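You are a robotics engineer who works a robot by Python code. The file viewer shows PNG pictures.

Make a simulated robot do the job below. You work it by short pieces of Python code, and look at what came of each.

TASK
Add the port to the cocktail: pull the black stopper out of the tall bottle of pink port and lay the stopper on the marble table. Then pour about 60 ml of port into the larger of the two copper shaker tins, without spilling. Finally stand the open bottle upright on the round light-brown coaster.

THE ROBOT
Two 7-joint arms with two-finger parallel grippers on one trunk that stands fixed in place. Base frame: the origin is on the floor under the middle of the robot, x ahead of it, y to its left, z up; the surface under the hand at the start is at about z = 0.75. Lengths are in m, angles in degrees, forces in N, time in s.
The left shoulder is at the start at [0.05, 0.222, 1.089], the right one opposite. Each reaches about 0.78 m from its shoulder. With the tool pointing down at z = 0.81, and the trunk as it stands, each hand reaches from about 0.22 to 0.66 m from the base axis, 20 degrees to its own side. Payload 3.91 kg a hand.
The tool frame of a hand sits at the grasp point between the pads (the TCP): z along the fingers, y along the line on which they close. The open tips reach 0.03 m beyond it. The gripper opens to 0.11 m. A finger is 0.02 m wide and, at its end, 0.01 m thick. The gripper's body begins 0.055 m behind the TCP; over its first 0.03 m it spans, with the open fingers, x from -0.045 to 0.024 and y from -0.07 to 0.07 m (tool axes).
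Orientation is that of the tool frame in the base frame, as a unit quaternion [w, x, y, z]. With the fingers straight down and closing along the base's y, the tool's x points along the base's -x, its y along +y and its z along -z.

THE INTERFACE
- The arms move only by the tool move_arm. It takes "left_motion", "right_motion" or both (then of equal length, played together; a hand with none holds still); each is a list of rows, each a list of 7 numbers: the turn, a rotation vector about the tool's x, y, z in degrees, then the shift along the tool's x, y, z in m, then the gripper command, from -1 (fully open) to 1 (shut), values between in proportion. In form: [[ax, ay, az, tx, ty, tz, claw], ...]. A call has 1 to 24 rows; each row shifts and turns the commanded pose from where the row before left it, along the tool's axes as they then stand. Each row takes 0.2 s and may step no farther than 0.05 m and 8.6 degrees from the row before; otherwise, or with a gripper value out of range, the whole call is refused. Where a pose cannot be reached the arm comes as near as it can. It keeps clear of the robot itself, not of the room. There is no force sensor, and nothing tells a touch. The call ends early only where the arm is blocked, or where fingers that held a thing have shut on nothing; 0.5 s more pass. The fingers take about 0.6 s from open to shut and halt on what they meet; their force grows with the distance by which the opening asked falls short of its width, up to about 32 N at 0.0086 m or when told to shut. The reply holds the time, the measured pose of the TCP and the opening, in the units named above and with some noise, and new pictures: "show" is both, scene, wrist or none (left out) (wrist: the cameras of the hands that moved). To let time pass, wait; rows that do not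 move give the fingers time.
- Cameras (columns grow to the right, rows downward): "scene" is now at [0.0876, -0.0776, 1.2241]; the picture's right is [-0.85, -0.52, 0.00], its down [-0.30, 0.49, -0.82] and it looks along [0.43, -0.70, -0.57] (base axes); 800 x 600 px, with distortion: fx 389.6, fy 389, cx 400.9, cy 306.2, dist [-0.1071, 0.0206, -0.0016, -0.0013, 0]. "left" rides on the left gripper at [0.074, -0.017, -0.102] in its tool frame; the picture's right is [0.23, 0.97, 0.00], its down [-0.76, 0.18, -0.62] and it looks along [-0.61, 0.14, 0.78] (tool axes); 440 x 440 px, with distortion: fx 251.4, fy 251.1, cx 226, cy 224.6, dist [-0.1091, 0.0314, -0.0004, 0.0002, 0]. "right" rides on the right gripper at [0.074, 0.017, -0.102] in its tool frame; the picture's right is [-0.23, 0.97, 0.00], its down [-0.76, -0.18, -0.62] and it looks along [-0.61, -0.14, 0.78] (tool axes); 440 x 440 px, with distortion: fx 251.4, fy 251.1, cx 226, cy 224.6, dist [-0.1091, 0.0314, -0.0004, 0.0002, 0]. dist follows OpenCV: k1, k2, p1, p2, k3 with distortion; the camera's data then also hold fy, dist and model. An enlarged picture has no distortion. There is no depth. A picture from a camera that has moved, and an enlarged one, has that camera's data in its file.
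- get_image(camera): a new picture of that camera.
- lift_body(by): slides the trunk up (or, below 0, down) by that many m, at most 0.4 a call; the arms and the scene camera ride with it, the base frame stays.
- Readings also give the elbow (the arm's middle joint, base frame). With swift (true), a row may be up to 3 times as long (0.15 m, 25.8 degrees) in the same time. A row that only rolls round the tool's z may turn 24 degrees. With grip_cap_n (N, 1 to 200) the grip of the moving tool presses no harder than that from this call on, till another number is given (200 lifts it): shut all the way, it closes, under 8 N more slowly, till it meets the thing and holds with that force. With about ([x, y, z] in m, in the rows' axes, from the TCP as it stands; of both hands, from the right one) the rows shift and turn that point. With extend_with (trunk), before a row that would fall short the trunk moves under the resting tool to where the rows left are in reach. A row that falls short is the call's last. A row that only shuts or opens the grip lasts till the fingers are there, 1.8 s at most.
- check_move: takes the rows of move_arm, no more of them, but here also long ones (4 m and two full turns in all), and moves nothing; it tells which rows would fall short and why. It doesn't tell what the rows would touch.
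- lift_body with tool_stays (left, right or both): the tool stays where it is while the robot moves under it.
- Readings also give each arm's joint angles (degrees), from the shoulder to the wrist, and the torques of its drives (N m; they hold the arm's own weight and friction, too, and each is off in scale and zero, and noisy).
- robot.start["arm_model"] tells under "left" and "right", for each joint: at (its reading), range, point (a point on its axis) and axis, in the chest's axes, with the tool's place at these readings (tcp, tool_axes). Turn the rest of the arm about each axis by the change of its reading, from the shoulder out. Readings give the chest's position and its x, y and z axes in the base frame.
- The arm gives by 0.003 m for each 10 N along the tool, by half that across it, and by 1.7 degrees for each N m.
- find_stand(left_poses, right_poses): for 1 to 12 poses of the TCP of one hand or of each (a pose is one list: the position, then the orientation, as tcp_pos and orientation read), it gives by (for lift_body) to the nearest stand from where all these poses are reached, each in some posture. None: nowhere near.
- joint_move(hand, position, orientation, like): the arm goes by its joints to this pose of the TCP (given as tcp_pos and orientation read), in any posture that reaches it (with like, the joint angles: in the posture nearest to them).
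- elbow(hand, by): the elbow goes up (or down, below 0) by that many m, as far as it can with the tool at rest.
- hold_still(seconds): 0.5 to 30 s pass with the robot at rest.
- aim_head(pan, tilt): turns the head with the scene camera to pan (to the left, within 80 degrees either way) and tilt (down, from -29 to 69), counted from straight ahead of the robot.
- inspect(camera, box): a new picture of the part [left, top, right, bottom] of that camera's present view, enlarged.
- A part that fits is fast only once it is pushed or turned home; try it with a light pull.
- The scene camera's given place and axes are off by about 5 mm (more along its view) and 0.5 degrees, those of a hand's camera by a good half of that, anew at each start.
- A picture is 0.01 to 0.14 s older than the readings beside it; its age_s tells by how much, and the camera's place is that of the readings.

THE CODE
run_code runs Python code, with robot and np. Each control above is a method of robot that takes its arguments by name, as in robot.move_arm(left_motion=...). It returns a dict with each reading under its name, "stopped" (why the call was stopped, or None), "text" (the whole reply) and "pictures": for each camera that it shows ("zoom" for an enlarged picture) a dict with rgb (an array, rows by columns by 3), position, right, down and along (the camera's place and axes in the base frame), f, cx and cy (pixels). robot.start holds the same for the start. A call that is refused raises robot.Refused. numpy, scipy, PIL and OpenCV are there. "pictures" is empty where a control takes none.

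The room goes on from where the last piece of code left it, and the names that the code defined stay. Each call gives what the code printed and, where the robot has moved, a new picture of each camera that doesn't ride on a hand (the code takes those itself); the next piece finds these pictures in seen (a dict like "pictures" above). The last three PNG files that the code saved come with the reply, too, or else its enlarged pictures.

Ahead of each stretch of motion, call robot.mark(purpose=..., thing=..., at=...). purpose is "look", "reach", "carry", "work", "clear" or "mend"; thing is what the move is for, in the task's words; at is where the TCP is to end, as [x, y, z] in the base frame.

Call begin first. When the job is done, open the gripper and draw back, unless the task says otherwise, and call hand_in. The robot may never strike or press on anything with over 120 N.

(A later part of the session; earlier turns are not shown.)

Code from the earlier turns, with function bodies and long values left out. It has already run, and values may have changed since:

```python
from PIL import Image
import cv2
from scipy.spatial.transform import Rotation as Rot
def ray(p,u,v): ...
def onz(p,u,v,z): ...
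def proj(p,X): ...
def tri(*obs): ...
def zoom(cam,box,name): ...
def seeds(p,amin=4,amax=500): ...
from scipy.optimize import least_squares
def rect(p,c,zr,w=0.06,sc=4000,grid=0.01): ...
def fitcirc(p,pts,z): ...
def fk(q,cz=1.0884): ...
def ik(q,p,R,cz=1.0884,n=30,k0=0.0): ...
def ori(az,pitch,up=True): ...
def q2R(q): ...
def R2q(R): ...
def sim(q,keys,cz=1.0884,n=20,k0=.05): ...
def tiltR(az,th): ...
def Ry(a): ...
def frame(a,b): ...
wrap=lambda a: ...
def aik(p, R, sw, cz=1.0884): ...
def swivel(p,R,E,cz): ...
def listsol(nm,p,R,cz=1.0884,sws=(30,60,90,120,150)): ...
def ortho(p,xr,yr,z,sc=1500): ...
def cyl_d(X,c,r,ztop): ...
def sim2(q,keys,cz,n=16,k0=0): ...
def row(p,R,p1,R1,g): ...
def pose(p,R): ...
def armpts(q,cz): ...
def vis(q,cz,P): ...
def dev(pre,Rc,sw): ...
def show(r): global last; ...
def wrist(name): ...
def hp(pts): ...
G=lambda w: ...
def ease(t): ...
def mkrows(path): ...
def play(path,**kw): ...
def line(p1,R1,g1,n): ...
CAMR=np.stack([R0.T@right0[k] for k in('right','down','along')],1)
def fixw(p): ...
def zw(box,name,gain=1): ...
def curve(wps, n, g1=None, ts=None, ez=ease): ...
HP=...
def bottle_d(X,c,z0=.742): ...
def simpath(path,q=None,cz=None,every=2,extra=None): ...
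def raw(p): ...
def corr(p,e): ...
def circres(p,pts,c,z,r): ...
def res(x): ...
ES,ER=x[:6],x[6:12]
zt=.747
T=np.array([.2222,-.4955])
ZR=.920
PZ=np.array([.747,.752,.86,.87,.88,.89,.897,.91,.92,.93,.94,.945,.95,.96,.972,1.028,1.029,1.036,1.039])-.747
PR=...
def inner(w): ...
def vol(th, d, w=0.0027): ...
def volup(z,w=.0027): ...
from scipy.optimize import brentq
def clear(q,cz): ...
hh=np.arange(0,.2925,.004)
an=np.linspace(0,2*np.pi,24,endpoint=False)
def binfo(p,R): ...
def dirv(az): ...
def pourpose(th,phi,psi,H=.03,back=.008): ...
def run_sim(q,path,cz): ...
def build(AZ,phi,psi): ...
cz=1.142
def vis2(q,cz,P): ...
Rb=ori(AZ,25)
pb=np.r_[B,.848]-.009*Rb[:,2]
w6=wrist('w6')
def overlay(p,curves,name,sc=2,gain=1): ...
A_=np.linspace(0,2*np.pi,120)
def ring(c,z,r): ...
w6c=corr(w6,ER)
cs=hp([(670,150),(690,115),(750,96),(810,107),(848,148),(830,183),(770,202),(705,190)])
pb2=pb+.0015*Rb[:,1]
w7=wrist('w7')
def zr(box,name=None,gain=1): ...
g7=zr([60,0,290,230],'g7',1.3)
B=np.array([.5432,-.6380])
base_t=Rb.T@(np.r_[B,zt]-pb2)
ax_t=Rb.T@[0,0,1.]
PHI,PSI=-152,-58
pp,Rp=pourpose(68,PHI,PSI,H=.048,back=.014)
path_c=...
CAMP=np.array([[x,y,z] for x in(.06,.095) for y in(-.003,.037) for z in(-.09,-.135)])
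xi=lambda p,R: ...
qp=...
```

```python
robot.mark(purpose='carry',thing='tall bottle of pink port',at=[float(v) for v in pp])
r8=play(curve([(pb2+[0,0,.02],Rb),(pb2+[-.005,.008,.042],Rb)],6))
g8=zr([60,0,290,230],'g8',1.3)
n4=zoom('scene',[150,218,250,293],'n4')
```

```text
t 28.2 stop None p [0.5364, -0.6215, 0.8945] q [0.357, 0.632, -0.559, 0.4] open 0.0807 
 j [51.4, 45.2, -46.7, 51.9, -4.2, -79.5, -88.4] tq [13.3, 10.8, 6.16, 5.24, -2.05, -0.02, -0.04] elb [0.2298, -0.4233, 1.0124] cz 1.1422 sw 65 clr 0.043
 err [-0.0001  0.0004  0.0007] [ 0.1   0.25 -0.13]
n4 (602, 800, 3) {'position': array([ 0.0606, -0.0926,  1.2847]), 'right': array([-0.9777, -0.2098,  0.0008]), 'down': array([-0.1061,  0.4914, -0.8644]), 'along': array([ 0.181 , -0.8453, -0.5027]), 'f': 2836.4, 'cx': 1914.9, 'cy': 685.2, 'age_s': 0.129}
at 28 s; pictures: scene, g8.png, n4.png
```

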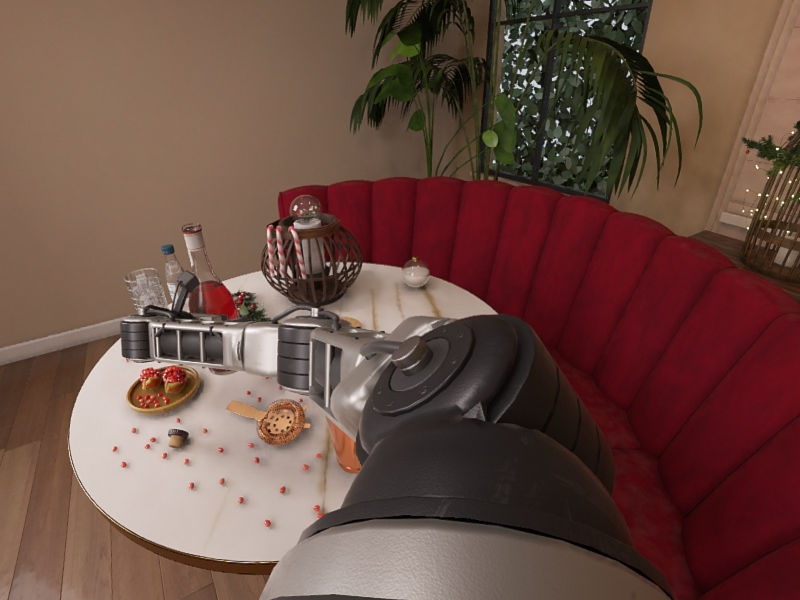

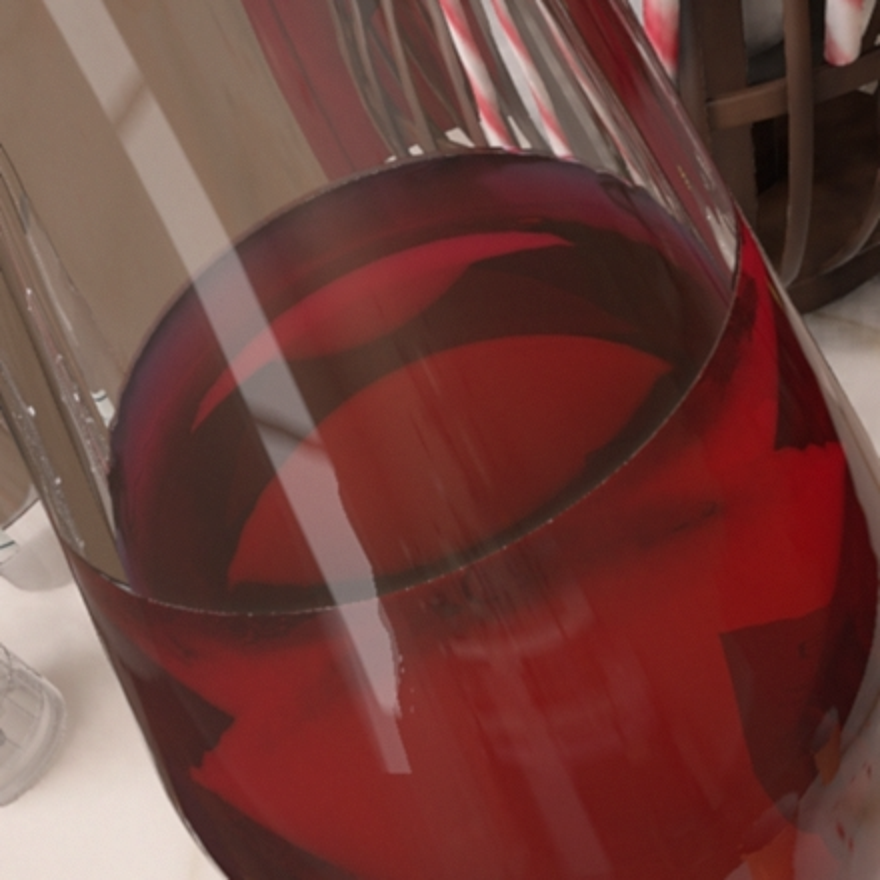

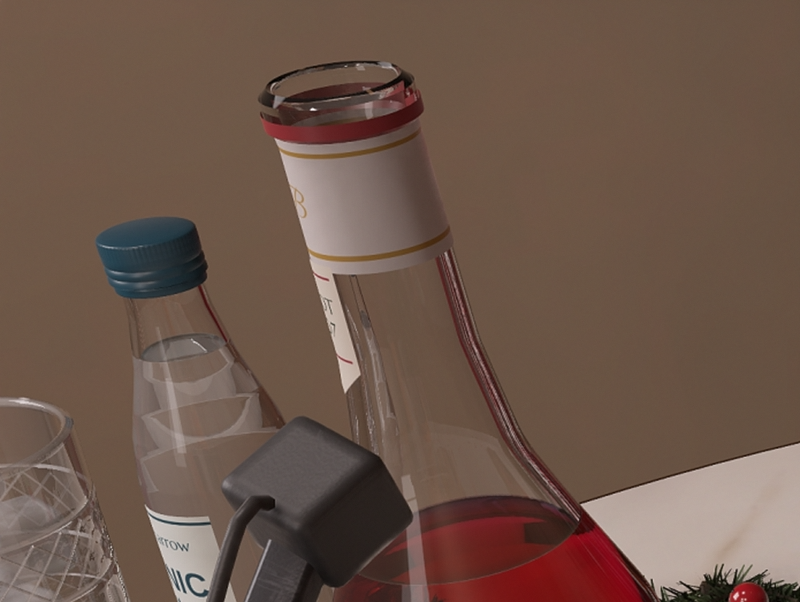

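```python
path_c=curve([([.475,-.535,.915],tiltR(PHI,14)@ori(-73,25)),([.415,-.445,.918],tiltR(PHI,42)@ori(-63,25)),(pp,Rp)],22)
ck=robot.check_move(right_motion=mkrows(path_c))['text'];assert 'every row' in ck
r9=play(path_c)
w9=wrist('w9')
g9=zr([60,0,290,230],'g9',1.3)
s9=zoom('scene',[220,310,420,460],'s9')
```

```text
t 33.1 stop None p [0.3876, -0.398, 0.9101] q [-0.177, 0.448, -0.591, 0.647] open 0.0807 
 j [2.2, 69.5, -46.0, 128.7, -38.7, -90.5, -5.1] tq [6.78, 11.46, 10.44, 6.64, -2.23, -1.51, -0.04] elb [0.0689, -0.4974, 1.0194] cz 1.1417 sw 88 clr 0.039
 err [0.0002 0.0004 0.0025] [-0.17  0.15 -0.2 ]
s9 (602, 800, 3) {'position': array([ 0.0604, -0.0923,  1.2843]), 'right': array([-0.9777, -0.2098,  0.0006]), 'down': array([-0.1059,  0.4911, -0.8646]), 'along': array([ 0.1811, -0.8455, -0.5024]), 'f': 1493.4, 'cx': 723.3, 'cy': -14.7, 'age_s': 0.112}
at 33 s; pictures: scene, w9.png, g9.png, s9.png
```

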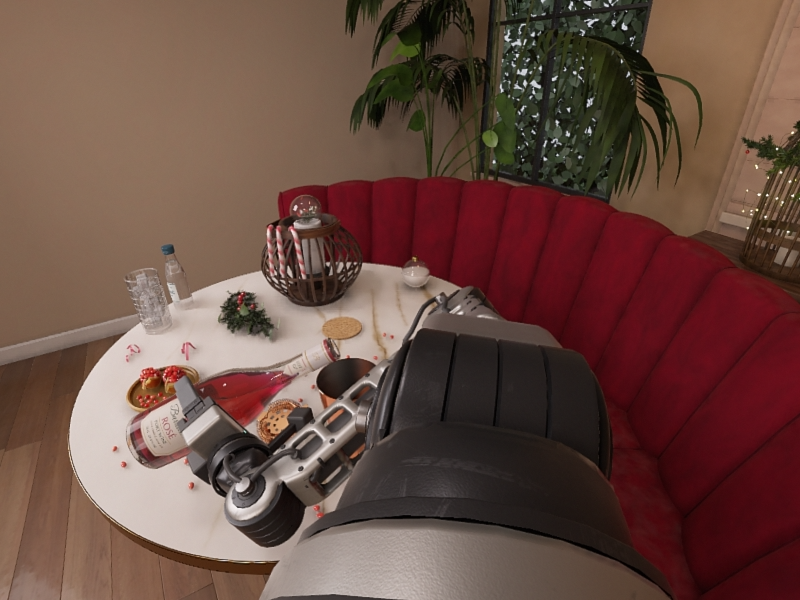

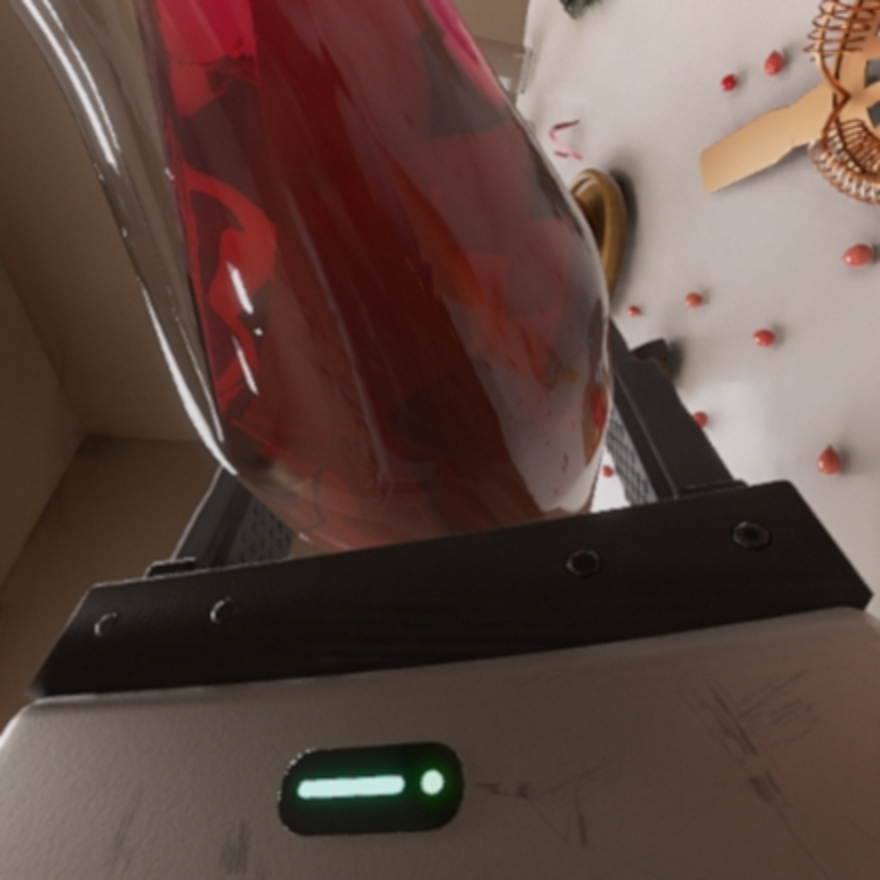

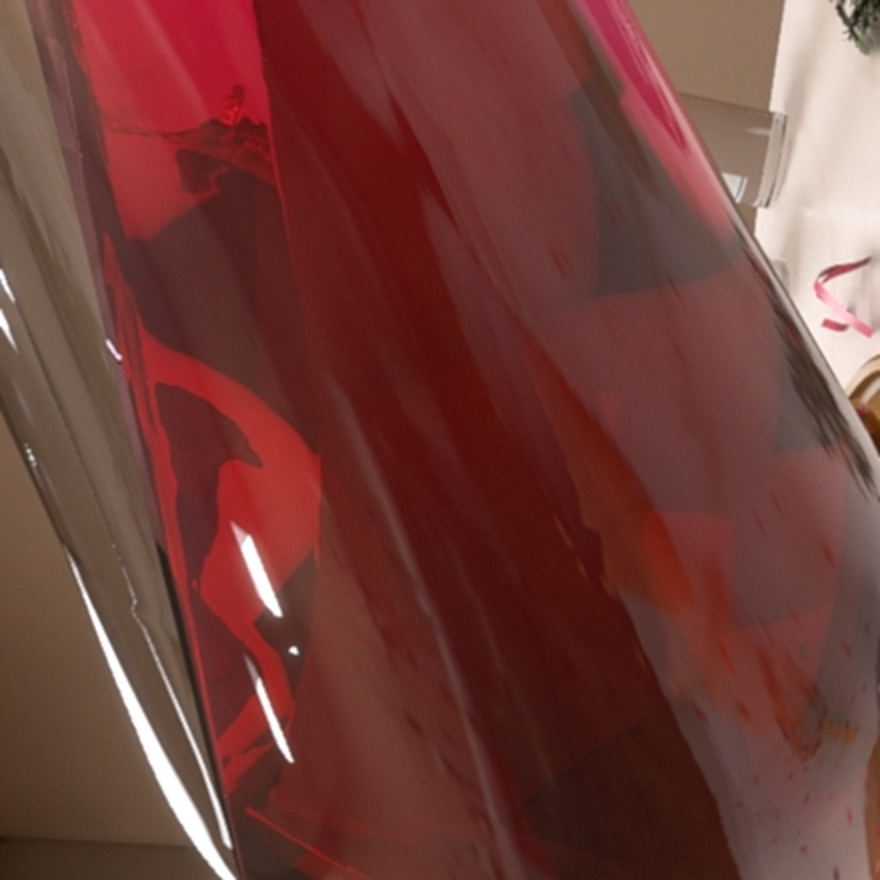

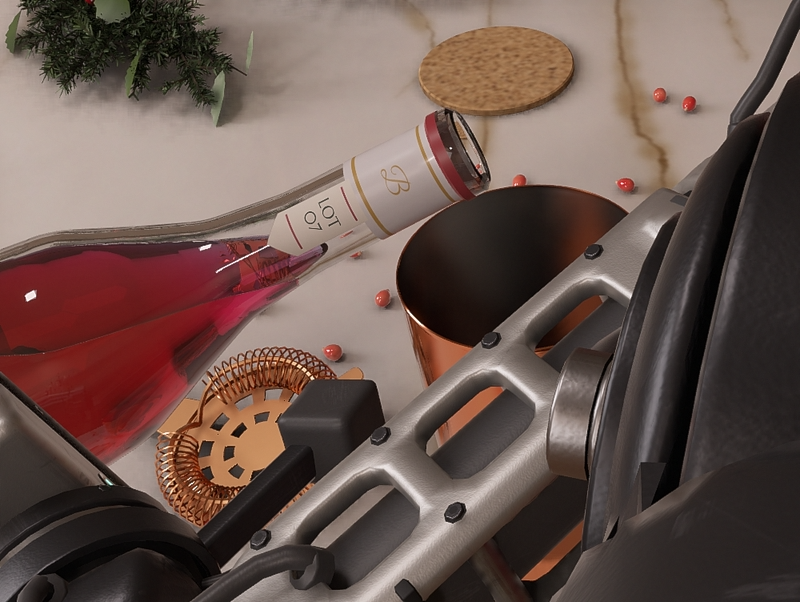

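```python
CAMT=np.array([.0732,.0172,-.1018])
def toolpose(praw):
    R=np.stack([praw[k] for k in('right','down','along')],1)@CAMR.T;R=Rot.from_matrix(R).as_matrix()
    return praw['position']-R@CAMT,R
p7,R7=toolpose(w7);BT=R7.T@(np.r_[B,zt]-p7);AT=R7.T@[0,0,1.];print(p7,BT,AT)
def bpose(praw):
    p,R=toolpose(praw);a=R@AT;u=np.array([0,0,1.])-a*a[2];u/=np.linalg.norm(u)
    return p+R@BT,a,u,np.cross(a,u),np.degrees(np.arccos(a[2]))
V0=volup(.176)
def contact(bp,V,w=.0027):
    b,a,u,s_,th=bp;d=brentq(lambda d:vol(th,d,w)-V,-.2,.05);h,r=inner(w);t=np.radians(th)
    L=.292*np.cos(t)-r[-1]*np.sin(t)+d;y=(L-h*np.cos(t))/np.sin(t);ok=np.abs(y)<r
    h,r,y=h[ok][::4],r[ok][::4],y[ok][::4];x=np.sqrt(r*r-y*y)
    return [b+h[:,None]*a+y[:,None]*u+sg*x[:,None]*s_ for sg in(1,-1)],d
def bring(bp,h,r):
    b,a,u,s_,th=bp;return b+h*a+r*(np.cos(A_[::2])[:,None]*u+np.sin(A_[::2])[:,None]*s_)
bp=bpose(w9);cl,d=contact(bp,V0);print(bp[4],d,'lip',bp[0]+.292*bp[1]-.0117*bp[2])
s9b=corr(robot.inspect(camera='scene',box=[115,300,395,510])['pictures']['zoom'],ES)
overlay(s9b,[(np.vstack(cl),(0,255,255)),(ring(T,ZR,.0467),(0,255,0)),(bring(bp,.292,.0135),(0,255,0)),(bring(bp,.2825,.0165),(0,255,0)),(bring(bp,.0,.039),(0,255,0))],'ov1')
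overlay(g9,[(cl[0],(0,255,255)),(cl[1],(0,255,0))],'ov2',gain=1.4);
```

```text
[ 0.5397 -0.6293  0.8522] [-0.0913 -0.002   0.0531] [ 0.9044 -0.0046 -0.4266]
67.47308557370228 -0.023844024583985057 lip [ 0.2335 -0.487   0.9719]
at 33 s; pictures: ov1.png, ov2.png
```

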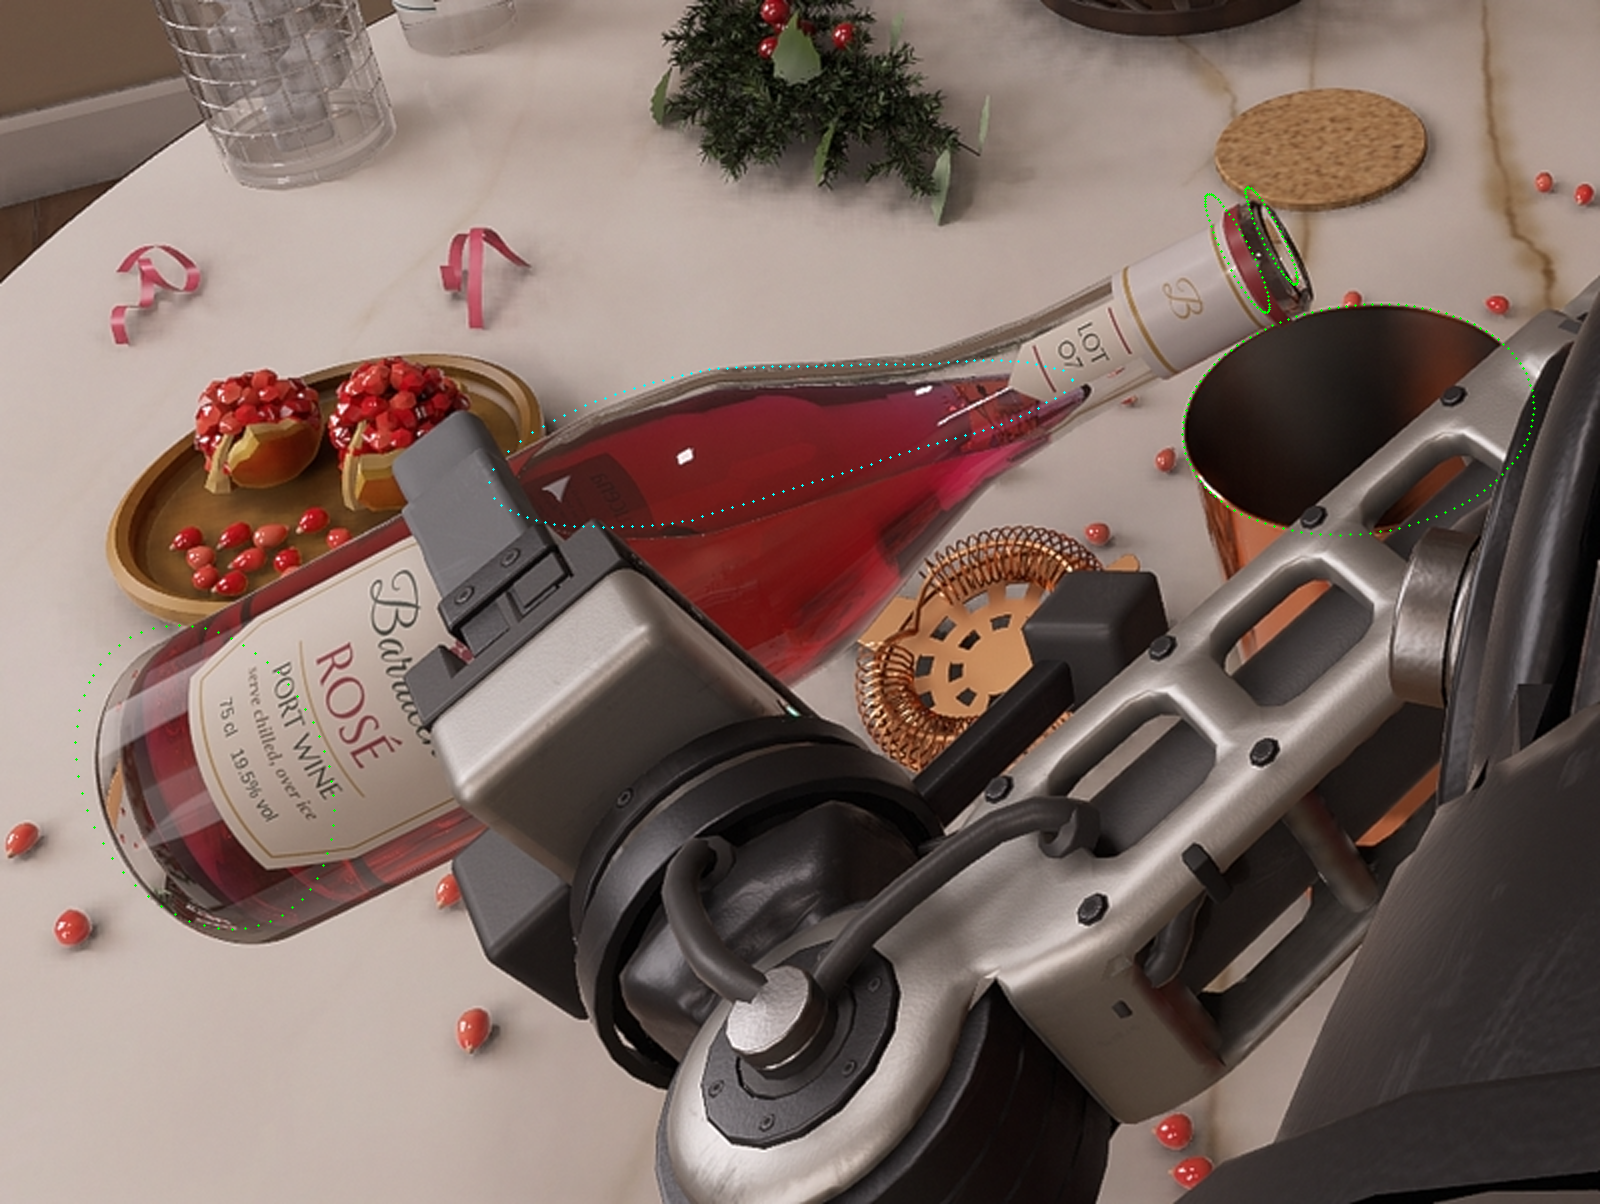

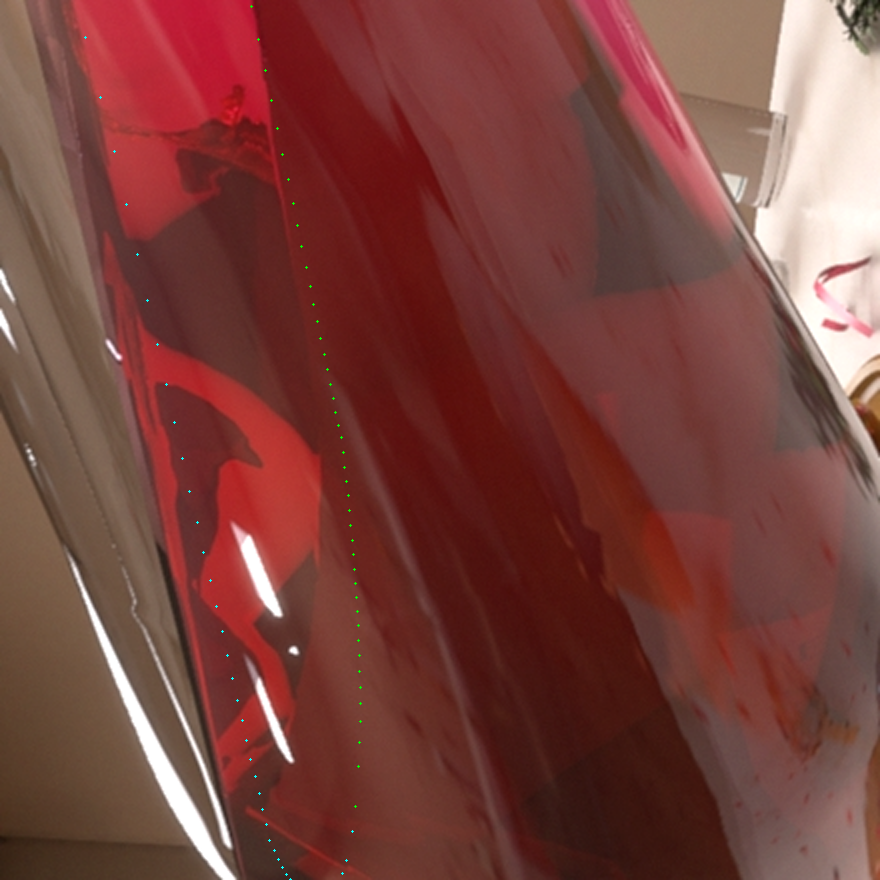

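```python
g7c=g7;w7c=corr(w7,ER)
A7=np.stack([w7c[k] for k in('right','down','along')],1)
def cray(p,uv):   # ray in the bottle's frame (base axes at the grasp)
    A=np.stack([p[k] for k in('right','down','along')],1);d=A7@np.linalg.solve(A,ray(p,*uv)[1]);return d/np.linalg.norm(d)
sil=[cray(g7c,x) for x in hp([(0,385),(30,460),(75,570),(130,705),(175,808),(221,878),(628,0),(688,115),(743,215),(797,308),(848,405),(878,480)])]
sil+=[cray(w7c,x) for x in hp([(12,0),(70,100),(230,470),(280,520),(325,548),(595,250),(610,320),(612,390),(605,460),(592,510)])]
KZ=np.array([0,.005,.113,.125,.137,.150,.165,.18,.198,.213,.225,.292]);KR0=np.interp(KZ,PZ,np.where(PZ>.26,.0143,PR))*np.interp(KZ,[0,.2,.22],[.99,.99,1])
tt=np.linspace(.02,.22,800)
def silres(x):
    o=x[:3];kr=KR0+x[3:];out=[]
    for d in sil:
        X=o+tt[:,None]*d;out.append((np.hypot(X[:,0],X[:,1])-np.interp(X[:,2],KZ,kr)).min()/.0003)
    return np.r_[out,(o-O0)/.003,x[3:]/.0003]
O0=w7c['position']-np.r_[B,zt]
f=least_squares(silres,np.r_[O0,np.zeros(len(KZ))],x_scale=.001,diff_step=None);OC=f.x[:3];KR=KR0+f.x[3:]
print(O0,OC,f.x[3:]*1000,f.fun[:len(sil)].round(1),sep='\n')
HG=np.arange(-.01,.31,.0005)
from scipy.ndimage import gaussian_filter1d
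RO=gaussian_filter1d(np.interp(HG,KZ,KR),3);KO=gaussian_filter1d(np.gradient(RO,HG),6)
def RI(w):return np.maximum(RO-w*(np.sqrt(1+KO**2) if NORMAL else 1),.0117)
NORMAL=False
def hit(o,d,Rg,t0,t1,n=600):
    t=np.linspace(t0,t1,n);X=o+t[:,None]*d;g=np.hypot(X[:,0],X[:,1])-np.interp(X[:,2],HG,Rg)
    i=np.nonzero(g[:-1]*g[1:]<0)[0]
    if not len(i):return None,None
    i=i[0];P=o+d*(t[i]+(t[i+1]-t[i])*g[i]/(g[i]-g[i+1]));rr=np.hypot(*P[:2]);n_=np.array([P[0]/rr,P[1]/rr,-np.interp(P[2],HG,KO)])
    return P,n_/np.linalg.norm(n_)
def refr(d,n,eta):
    if d@n>0:n=-n
    c=-d@n;k=1-eta*eta*(1-c*c)
    return None if k<0 else eta*d+(eta*c-np.sqrt(k))*n
def trace(d,w,far=False,ng=1.5,nin=1.0,o=None):
    try:
        P,n=hit(OC if o is None else o,d,RO,.01,.25 if o is None else .8,600 if o is None else 2000);d=refr(d,n,1/ng);P,n=hit(P,d,RI(w),0,.03)
        if far:d=refr(d,n,ng/nin);P,n=hit(P,d,RI(w),.002,.25)
        return P+0
    except Exception:return np.full(3,np.nan)
near7=[cray(g7c,x) for x in hp([(160,601),(240,611),(320,605),(400,587),(480,557),(560,513),(640,447),(700,368),(730,305)])]
far7=[cray(g7c,x) for x in hp([(190,285),(250,232),(330,187),(420,158),(500,150),(580,165)])]
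for w in (.002,.0025,.003,.0035,.004):
    print(w,np.array([trace(d,w)[2] for d in near7]),np.array([trace(d,w,True)[2] for d in far7]))
```

```text
[-0.031   0.0665  0.216 ]
[-0.0284  0.0623  0.2117]
[ 0.     -0.371  -0.0562  0.3011  0.3805  0.0633  0.2167 -0.164  -0.3472 -0.0281  0.      0.    ]
[-1.2 -0.3 -0.3  0.1  0.4  2.1  0.3  0.6  0.4  0.6  0.2 -1.9 -0.4 -0.9  0.7  0.9 -1.  -0.  -0.   0.4  2.1 -2.8]
0.002 [0.175  0.1751 0.1751 0.1751 0.175  0.1749 0.175  0.1752 0.1751] [0.1741 0.1745 0.1746 0.1744 0.1741 0.1732]
0.0025 [0.1747 0.1748 0.1748 0.1748 0.1747 0.1747 0.1747 0.1749 0.1748] [0.1745 0.1748 0.1749 0.1748 0.1745 0.1739]
0.003 [0.1743 0.1745 0.1746 0.1745 0.1745 0.1744 0.1744 0.1746 0.1745] [0.1748 0.1751 0.1751 0.1751 0.175  0.1746]
0.0035 [0.174  0.1742 0.1743 0.1743 0.1742 0.1741 0.1741 0.1743 0.1741] [0.1752 0.1754 0.1754 0.1754 0.1754 0.1753]
0.004 [0.1737 0.1739 0.174  0.174  0.1739 0.1739 0.1739 0.174  0.1738] [0.1755 0.1756 0.1757 0.1757 0.1758 0.1761]
at 33 s; pictures: none, as the robot has not moved
```

```python
W=.0025
def volplane(n,L,w=None):
    w=W if w is None else w
    m=(HG>=.009)&(HG<.292);h=HG[m];r=RI(w)[m];sn=max(np.hypot(n[0],n[1]),1e-3)
    a=np.clip((L-h*n[2])/sn/r,-1,1);return 500*np.sum(r*r*(np.arccos(-a)+a*np.sqrt(1-a*a)))
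def vup(z):
    m=(HG>=.009)&(HG<.292);return np.interp(z,HG[m]+.00025,np.cumsum(500*np.pi*RI(W)[m]**2))
V0=vup(.1748);print('V0',V0)
def grav(p):
    A=np.stack([p[k] for k in('right','down','along')],1);n=A7@np.linalg.solve(A,[0,0,1.]);return n/np.linalg.norm(n)
def measure(p,pts,far=False):
    n=grav(p);print('tilt %.2f'%np.degrees(np.arccos(n[2])),n)
    for uv in pts:
        P=trace(cray(p,hp([uv])[0]),W,far,nin=1.35)
        print(uv,P,'head %.4f'%(P@n-(.292*n[2]-.0118*np.hypot(*n[:2]))),'poured %.1f'%(V0-volplane(n,P@n)))
measure(g9,[(32,0),(68,0),(75,160),(105,280),(130,400),(160,520),(190,650),(215,760)])
measure(g9,[(255,20),(270,130),(288,240),(310,380)],True)
h9=zr([55,0,165,110],'h9a',1.8);h9b=zr([55,110,165,220],'h9b',1.8)
```

```text
V0 749.7427131428221
tilt 67.47 [0.9226 0.0445 0.3832]
(32, 0) [-0.0001  0.0154  0.2002] head -0.0236 poured -2.7
(68, 0) [-0.0014  0.0154  0.1999] head -0.0250 poured 4.4
(75, 160) [0.0017 0.0166 0.1953] head -0.0238 poured -1.8
(105, 280) [0.0032 0.018  0.1911] head -0.0240 poured -0.8
(130, 400) [0.0053 0.0195 0.1861] head -0.0239 poured -1.4
(160, 520) [0.0077 0.0213 0.1799] head -0.0240 poured -0.8
(190, 650) [0.0109 0.0239 0.1716] head -0.0241 poured -0.6
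(215, 760) [0.0147 0.0265 0.1626] head -0.0240 poured -0.9
tilt 67.47 [0.9226 0.0445 0.3832]
(255, 20) [ 0.0071 -0.0182  0.1879] head -0.0233 poured -4.7
(270, 130) [ 0.0096 -0.02    0.181 ] head -0.0237 poured -2.5
(288, 240) [ 0.0126 -0.0225  0.1727] head -0.0242 poured -0.0
(310, 380) [ 0.0174 -0.0261  0.1599] head -0.0249 poured 3.7
at 33 s; pictures: h9a.png, h9b.png
```

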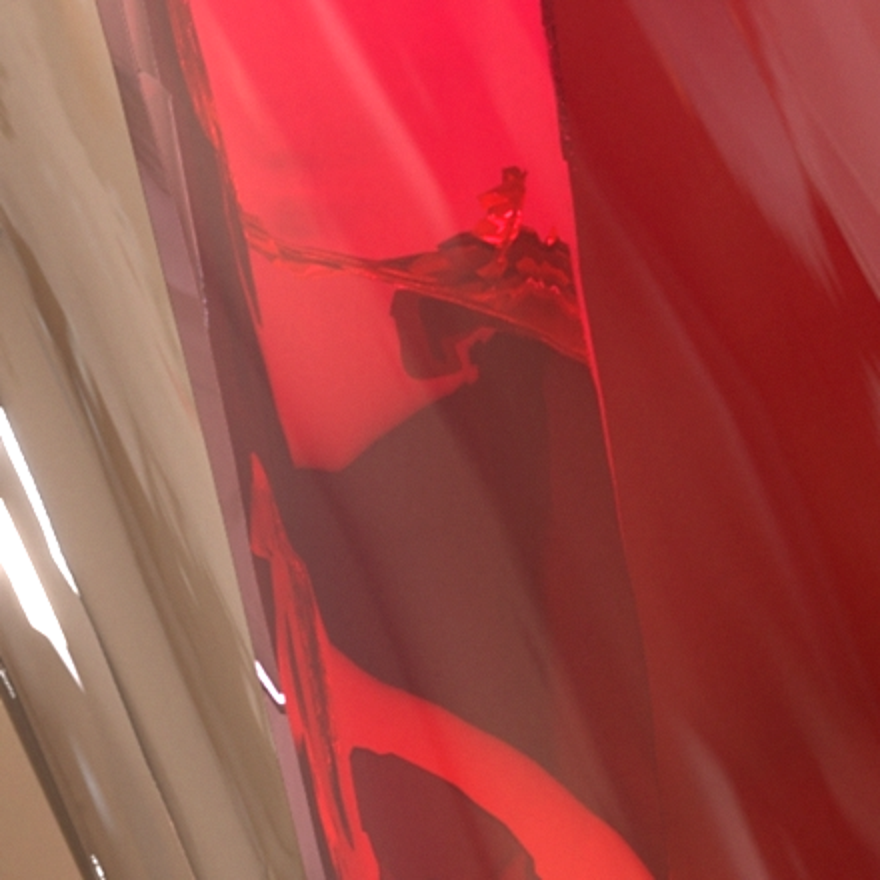

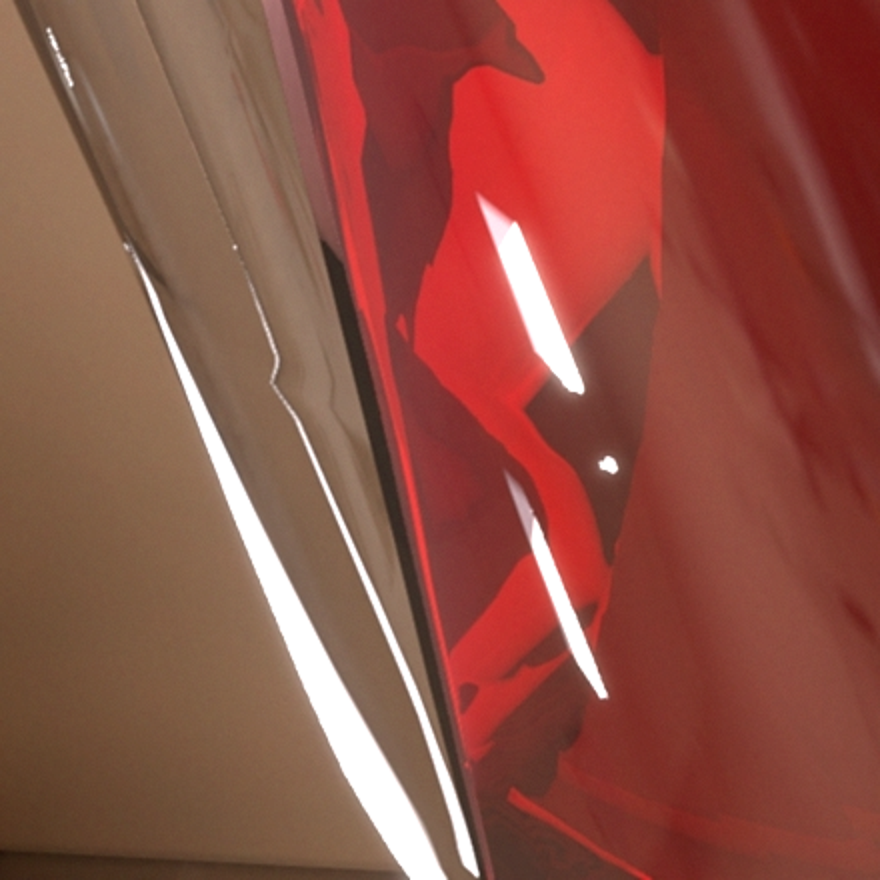

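```python
import time
def auto(name=None):
    p=zr([60,0,290,230]);im=cv2.GaussianBlur(p['rgb'].astype(np.float32),(0,0),.8)
    f=(im[...,1]-im[...,2])/(im[...,0]-im[...,2]+2);n=grav(p);out=[];pts=[]
    for v in range(70,340,15):
        m=(f[v]<.25)&(im[v].min(1)<170);run=np.convolve(m,np.ones(12),'valid')>=11
        i=np.nonzero(run&m[:len(run)])[0]
        if not len(i):continue
        P=trace(cray(p,(i[0]-.5,v)),W)
        if np.isnan(P[0]):continue
        pts.append((i[0]-.5,v));out.append((V0-volplane(n,P@n),P@n-(.292*n[2]-.0118*np.hypot(*n[:2]))))
    out=np.array(out)
    if name:
        o=cv2.resize(np.clip(p['rgb']*1.5,0,255).astype(np.uint8),None,fx=2,fy=2,interpolation=cv2.INTER_CUBIC)
        for u_,v in pts:cv2.circle(o,(int(2*u_+.5),int(2*v+.5)),3,(0,255,0),1)
        Image.fromarray(o).save(name+'.png');print(out[:,0].round(1))
    return float(np.median(out[:,0])),float(np.median(out[:,1])),float(np.degrees(np.arccos(n[2])))
t0=time.time();print(auto('a0'),time.time()-t0)
def tiltpath(a,b,n):
    a,b=np.array(a),np.array(b);return [(*pourpose(x[0],PHI,PSI,x[1],x[2]),1.0) for x in (a+(b-a)*e for e in ease(np.arange(1,n+1)/n))]
pa=tiltpath((68,.048,.014),(76,.035,.008),8)
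robot.mark(purpose='work',thing='port into the larger copper shaker tin',at=[float(v) for v in pourpose(80,PHI,PSI,.032,.008)[0]])
r10=play(pa)
print(auto('a1'))
s10=zoom('scene',[260,330,400,435],'s10')
def static(th):
    n=np.array([np.sin(np.radians(th)),0,np.cos(np.radians(th))]);return V0-volplane(n,.292*n[2]-.0118*n[0])
print([(t,round(static(t))) for t in np.arange(77,82,.5)])
```

```text
[-4.4 -4.6 -4.3 -4.  -4.2 -3.9 -4.2 -4.5 -4.3 -4.6 -4.4 -4.3 -4.7 -4.5 -2.8 -3.2 -2.  -1.6]
(-4.264312737949183, -0.02334399643932006, 67.46984963350323) 0.9732804298400879
t 34.8 stop None p [0.388, -0.397, 0.9195] q [-0.228, 0.401, -0.601, 0.653] open 0.0807 
 j [1.1, 69.6, -44.8, 128.8, -42.3, -90.6, 2.2] tq [5.97, 11.51, 10.46, 6.08, -2.21, -1.48, 0.01] elb [0.0676, -0.4978, 1.0218] cz 1.1417 sw 89 clr 0.037
 err [-0.      0.0011 -0.0003] [ 0.01  0.18 -0.23]
[ 15.5  10.6   5.5   0.1  -5.7 -12.  -19.1 -17.6 -17.3 -18.1 -17.8 -18.7 -18.3 -27.7 -25.3 -25.8 -26.3 -25.3]
(-17.93313994455997, -0.0023637798649133734, 75.65458530448944)
s10 (602, 800, 3) {'position': array([ 0.0604, -0.0922,  1.2843]), 'right': array([-0.9777, -0.2098,  0.0006]), 'down': array([-0.1059,  0.491 , -0.8647]), 'along': array([ 0.1811, -0.8455, -0.5023]), 'f': 2155.3, 'cx': 802.0, 'cy': -131.9, 'age_s': 0.116}
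[(np.float64(77.0), -13), (np.float64(77.5), -3), (np.float64(78.0), 8), (np.float64(78.5), 19), (np.float64(79.0), 33), (np.float64(79.5), 48), (np.float64(80.0), 65), (np.float64(80.5), 83), (np.float64(81.0), 103), (np.float64(81.5), 123)]
at 35 s; pictures: scene, a0.png, a1.png, s10.png
```

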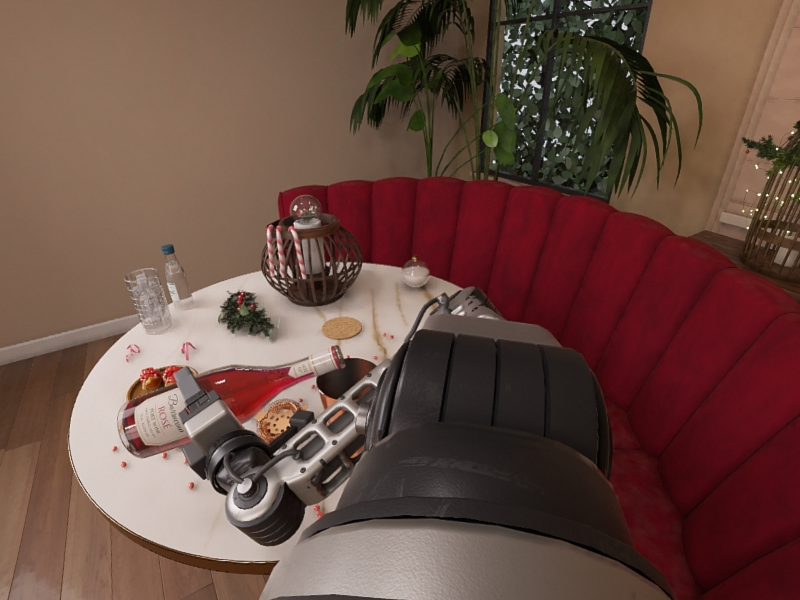

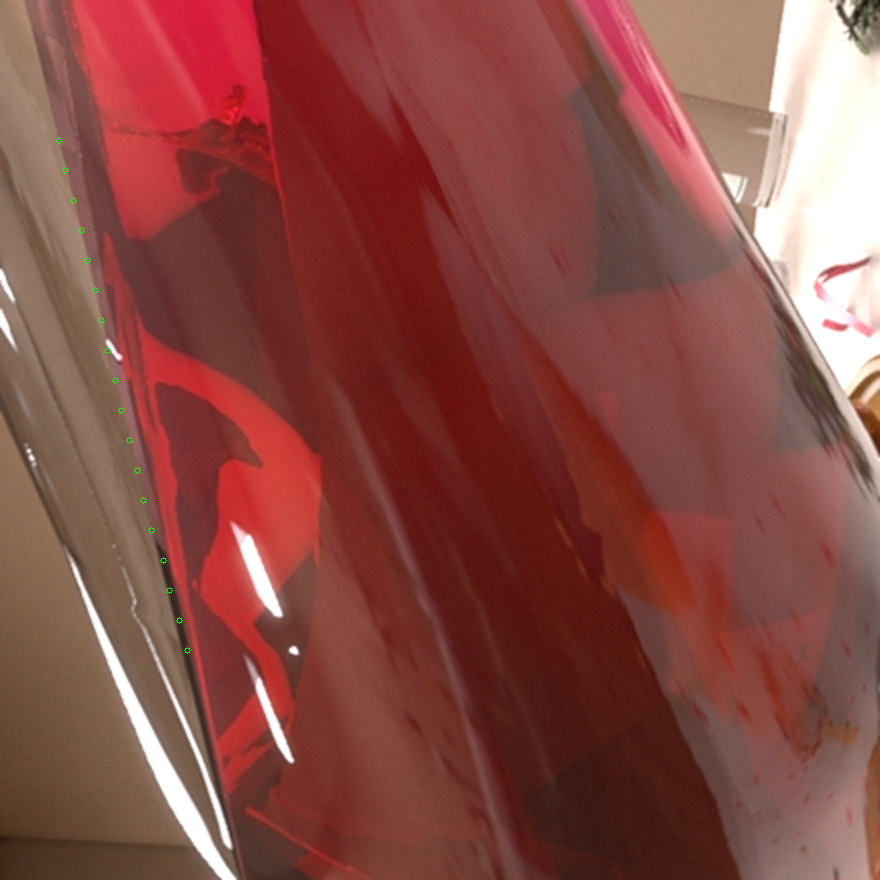

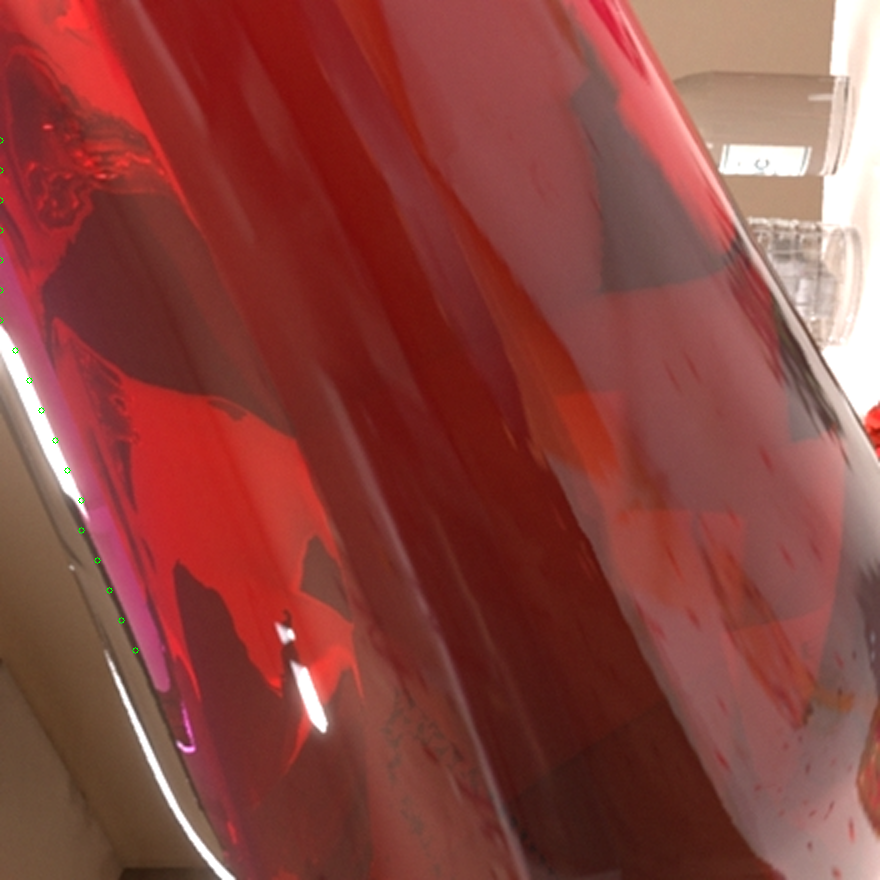

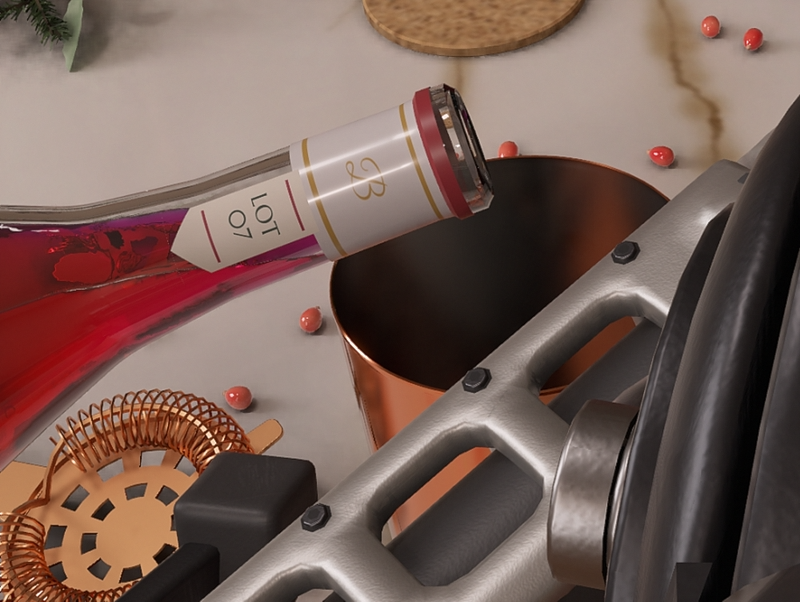

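```python
g10=zr([30,0,260,230],'g10',1.6)
s10b=zoom('scene',[185,350,305,440],'s10b')
print(np.degrees(np.arccos(grav(g10)[2])))
def predicted(p,V,far=True,vs=range(20,360,20),nin=1.35):
    n=grav(p);out=[]
    for v in vs:
        us=np.arange(0,300,6.);val=np.array([V0-volplane(n,trace(cray(p,(u_,v)),W,far,nin=nin)@n)-V for u_ in us])
        i=np.nonzero((val[:-1]<0)&(val[1:]>=0))[0]
        if len(i):i=i[-1];out.append((round(2*(us[i]+6*val[i]/(val[i]-val[i+1]))+.5),2*v))
    return out
print(predicted(g10,0));print(predicted(g10,0,False))
```

```text
s10b (602, 800, 3) {'position': array([ 0.0604, -0.0922,  1.2843]), 'right': array([-0.9777, -0.2098,  0.0006]), 'down': array([-0.1059,  0.491 , -0.8647]), 'along': array([ 0.1811, -0.8455, -0.5023]), 'f': 2411.5, 'cx': 1397.8, 'cy': -271.4, 'age_s': 0.116}
75.62869600895962
[(278, 40), (291, 80), (305, 120), (319, 160), (335, 200), (350, 240), (366, 280), (382, 320), (398, 360), (412, 400), (427, 440), (439, 480), (446, 520), (452, 560), (457, 600), (460, 640), (461, 680)]
[(29, 40), (49, 80), (68, 120), (86, 160), (102, 200), (119, 240), (135, 280), (152, 320), (168, 360), (185, 400), (201, 440), (218, 480), (234, 520), (250, 560), (265, 600), (281, 640), (296, 680)]
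at 35 s; pictures: g10.png, s10b.png
```

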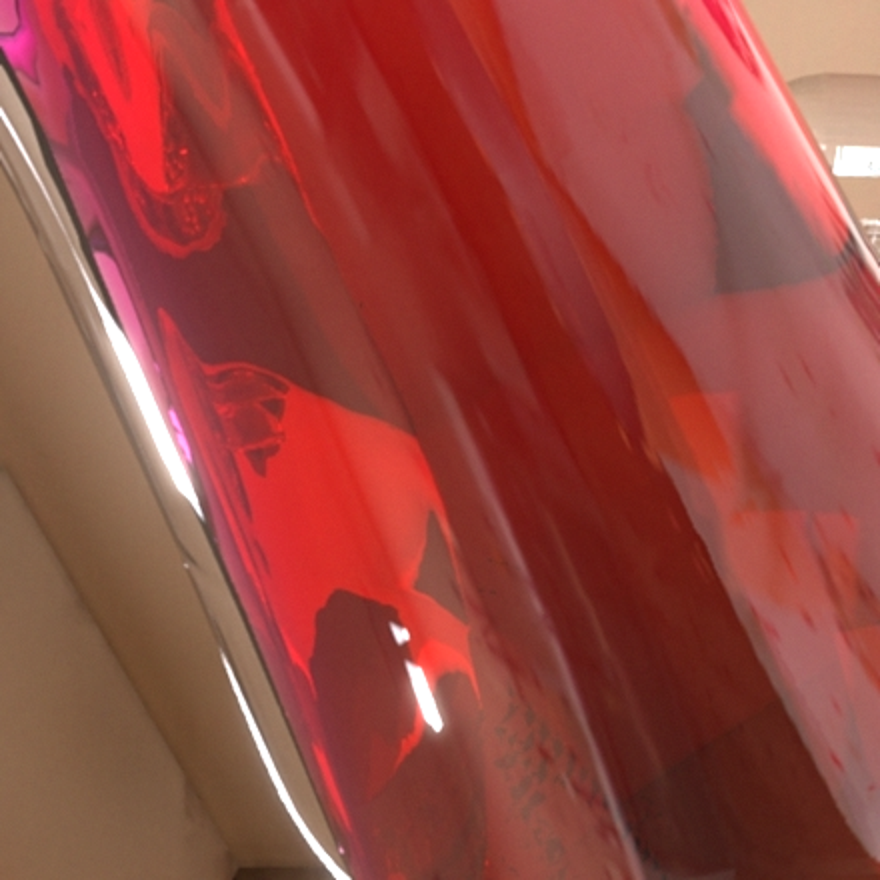

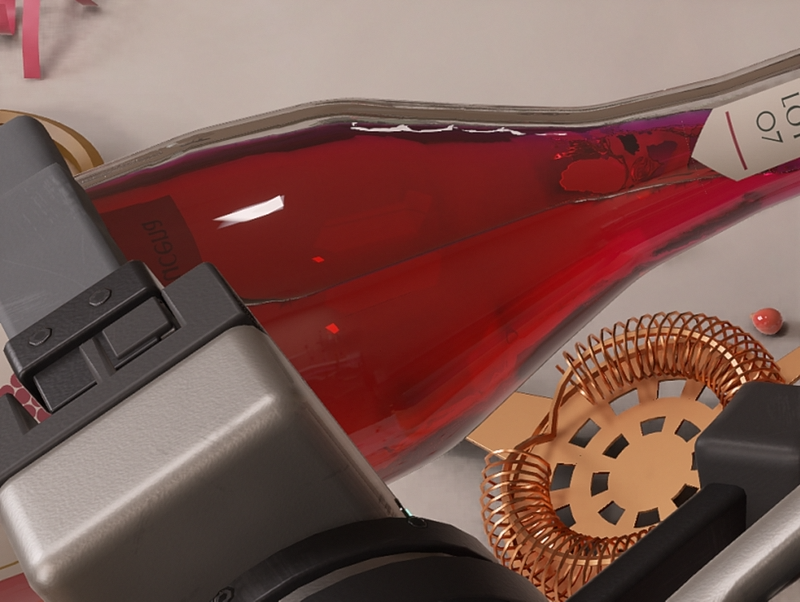

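```python
def zsn(box):return corr(robot.inspect(camera='scene',box=box)['pictures']['zoom'],ES)
def brect(p,bp,hr=(-.01,.31),w=.055,sc=5000,off=np.zeros(3)):
    b,a,u,s_,th=bp;b=b+off;v=b+.15*a-p['position'];e=np.cross(a,v);e/=np.linalg.norm(e)
    if e@u<0:e=-e
    H,E=np.meshgrid(np.arange(hr[0],hr[1],1/sc),np.arange(w,-w,-1/sc))
    uv=proj(p,(b+H[...,None]*a+E[...,None]*e).reshape(-1,3)).reshape(*H.shape,2).astype(np.float32)
    return cv2.remap(p['rgb'],uv[...,0],uv[...,1],cv2.INTER_CUBIC),e
w10=robot.get_image(camera='right')['pictures']['right'];bp10=bpose(w10)
s10c=zsn([110,315,355,490])
i1,e9=brect(s9b,bp);i2,e10=brect(s10c,bp10)
Image.fromarray(np.clip(np.vstack([i1,i2])*1.35,0,255).astype(np.uint8)).save('br.png')
hA=zr([30,10,130,110],'hA',1.6);hB=zr([60,110,160,210],'hB',1.6)
```

```text
at 35 s; pictures: br.png, hA.png, hB.png
```

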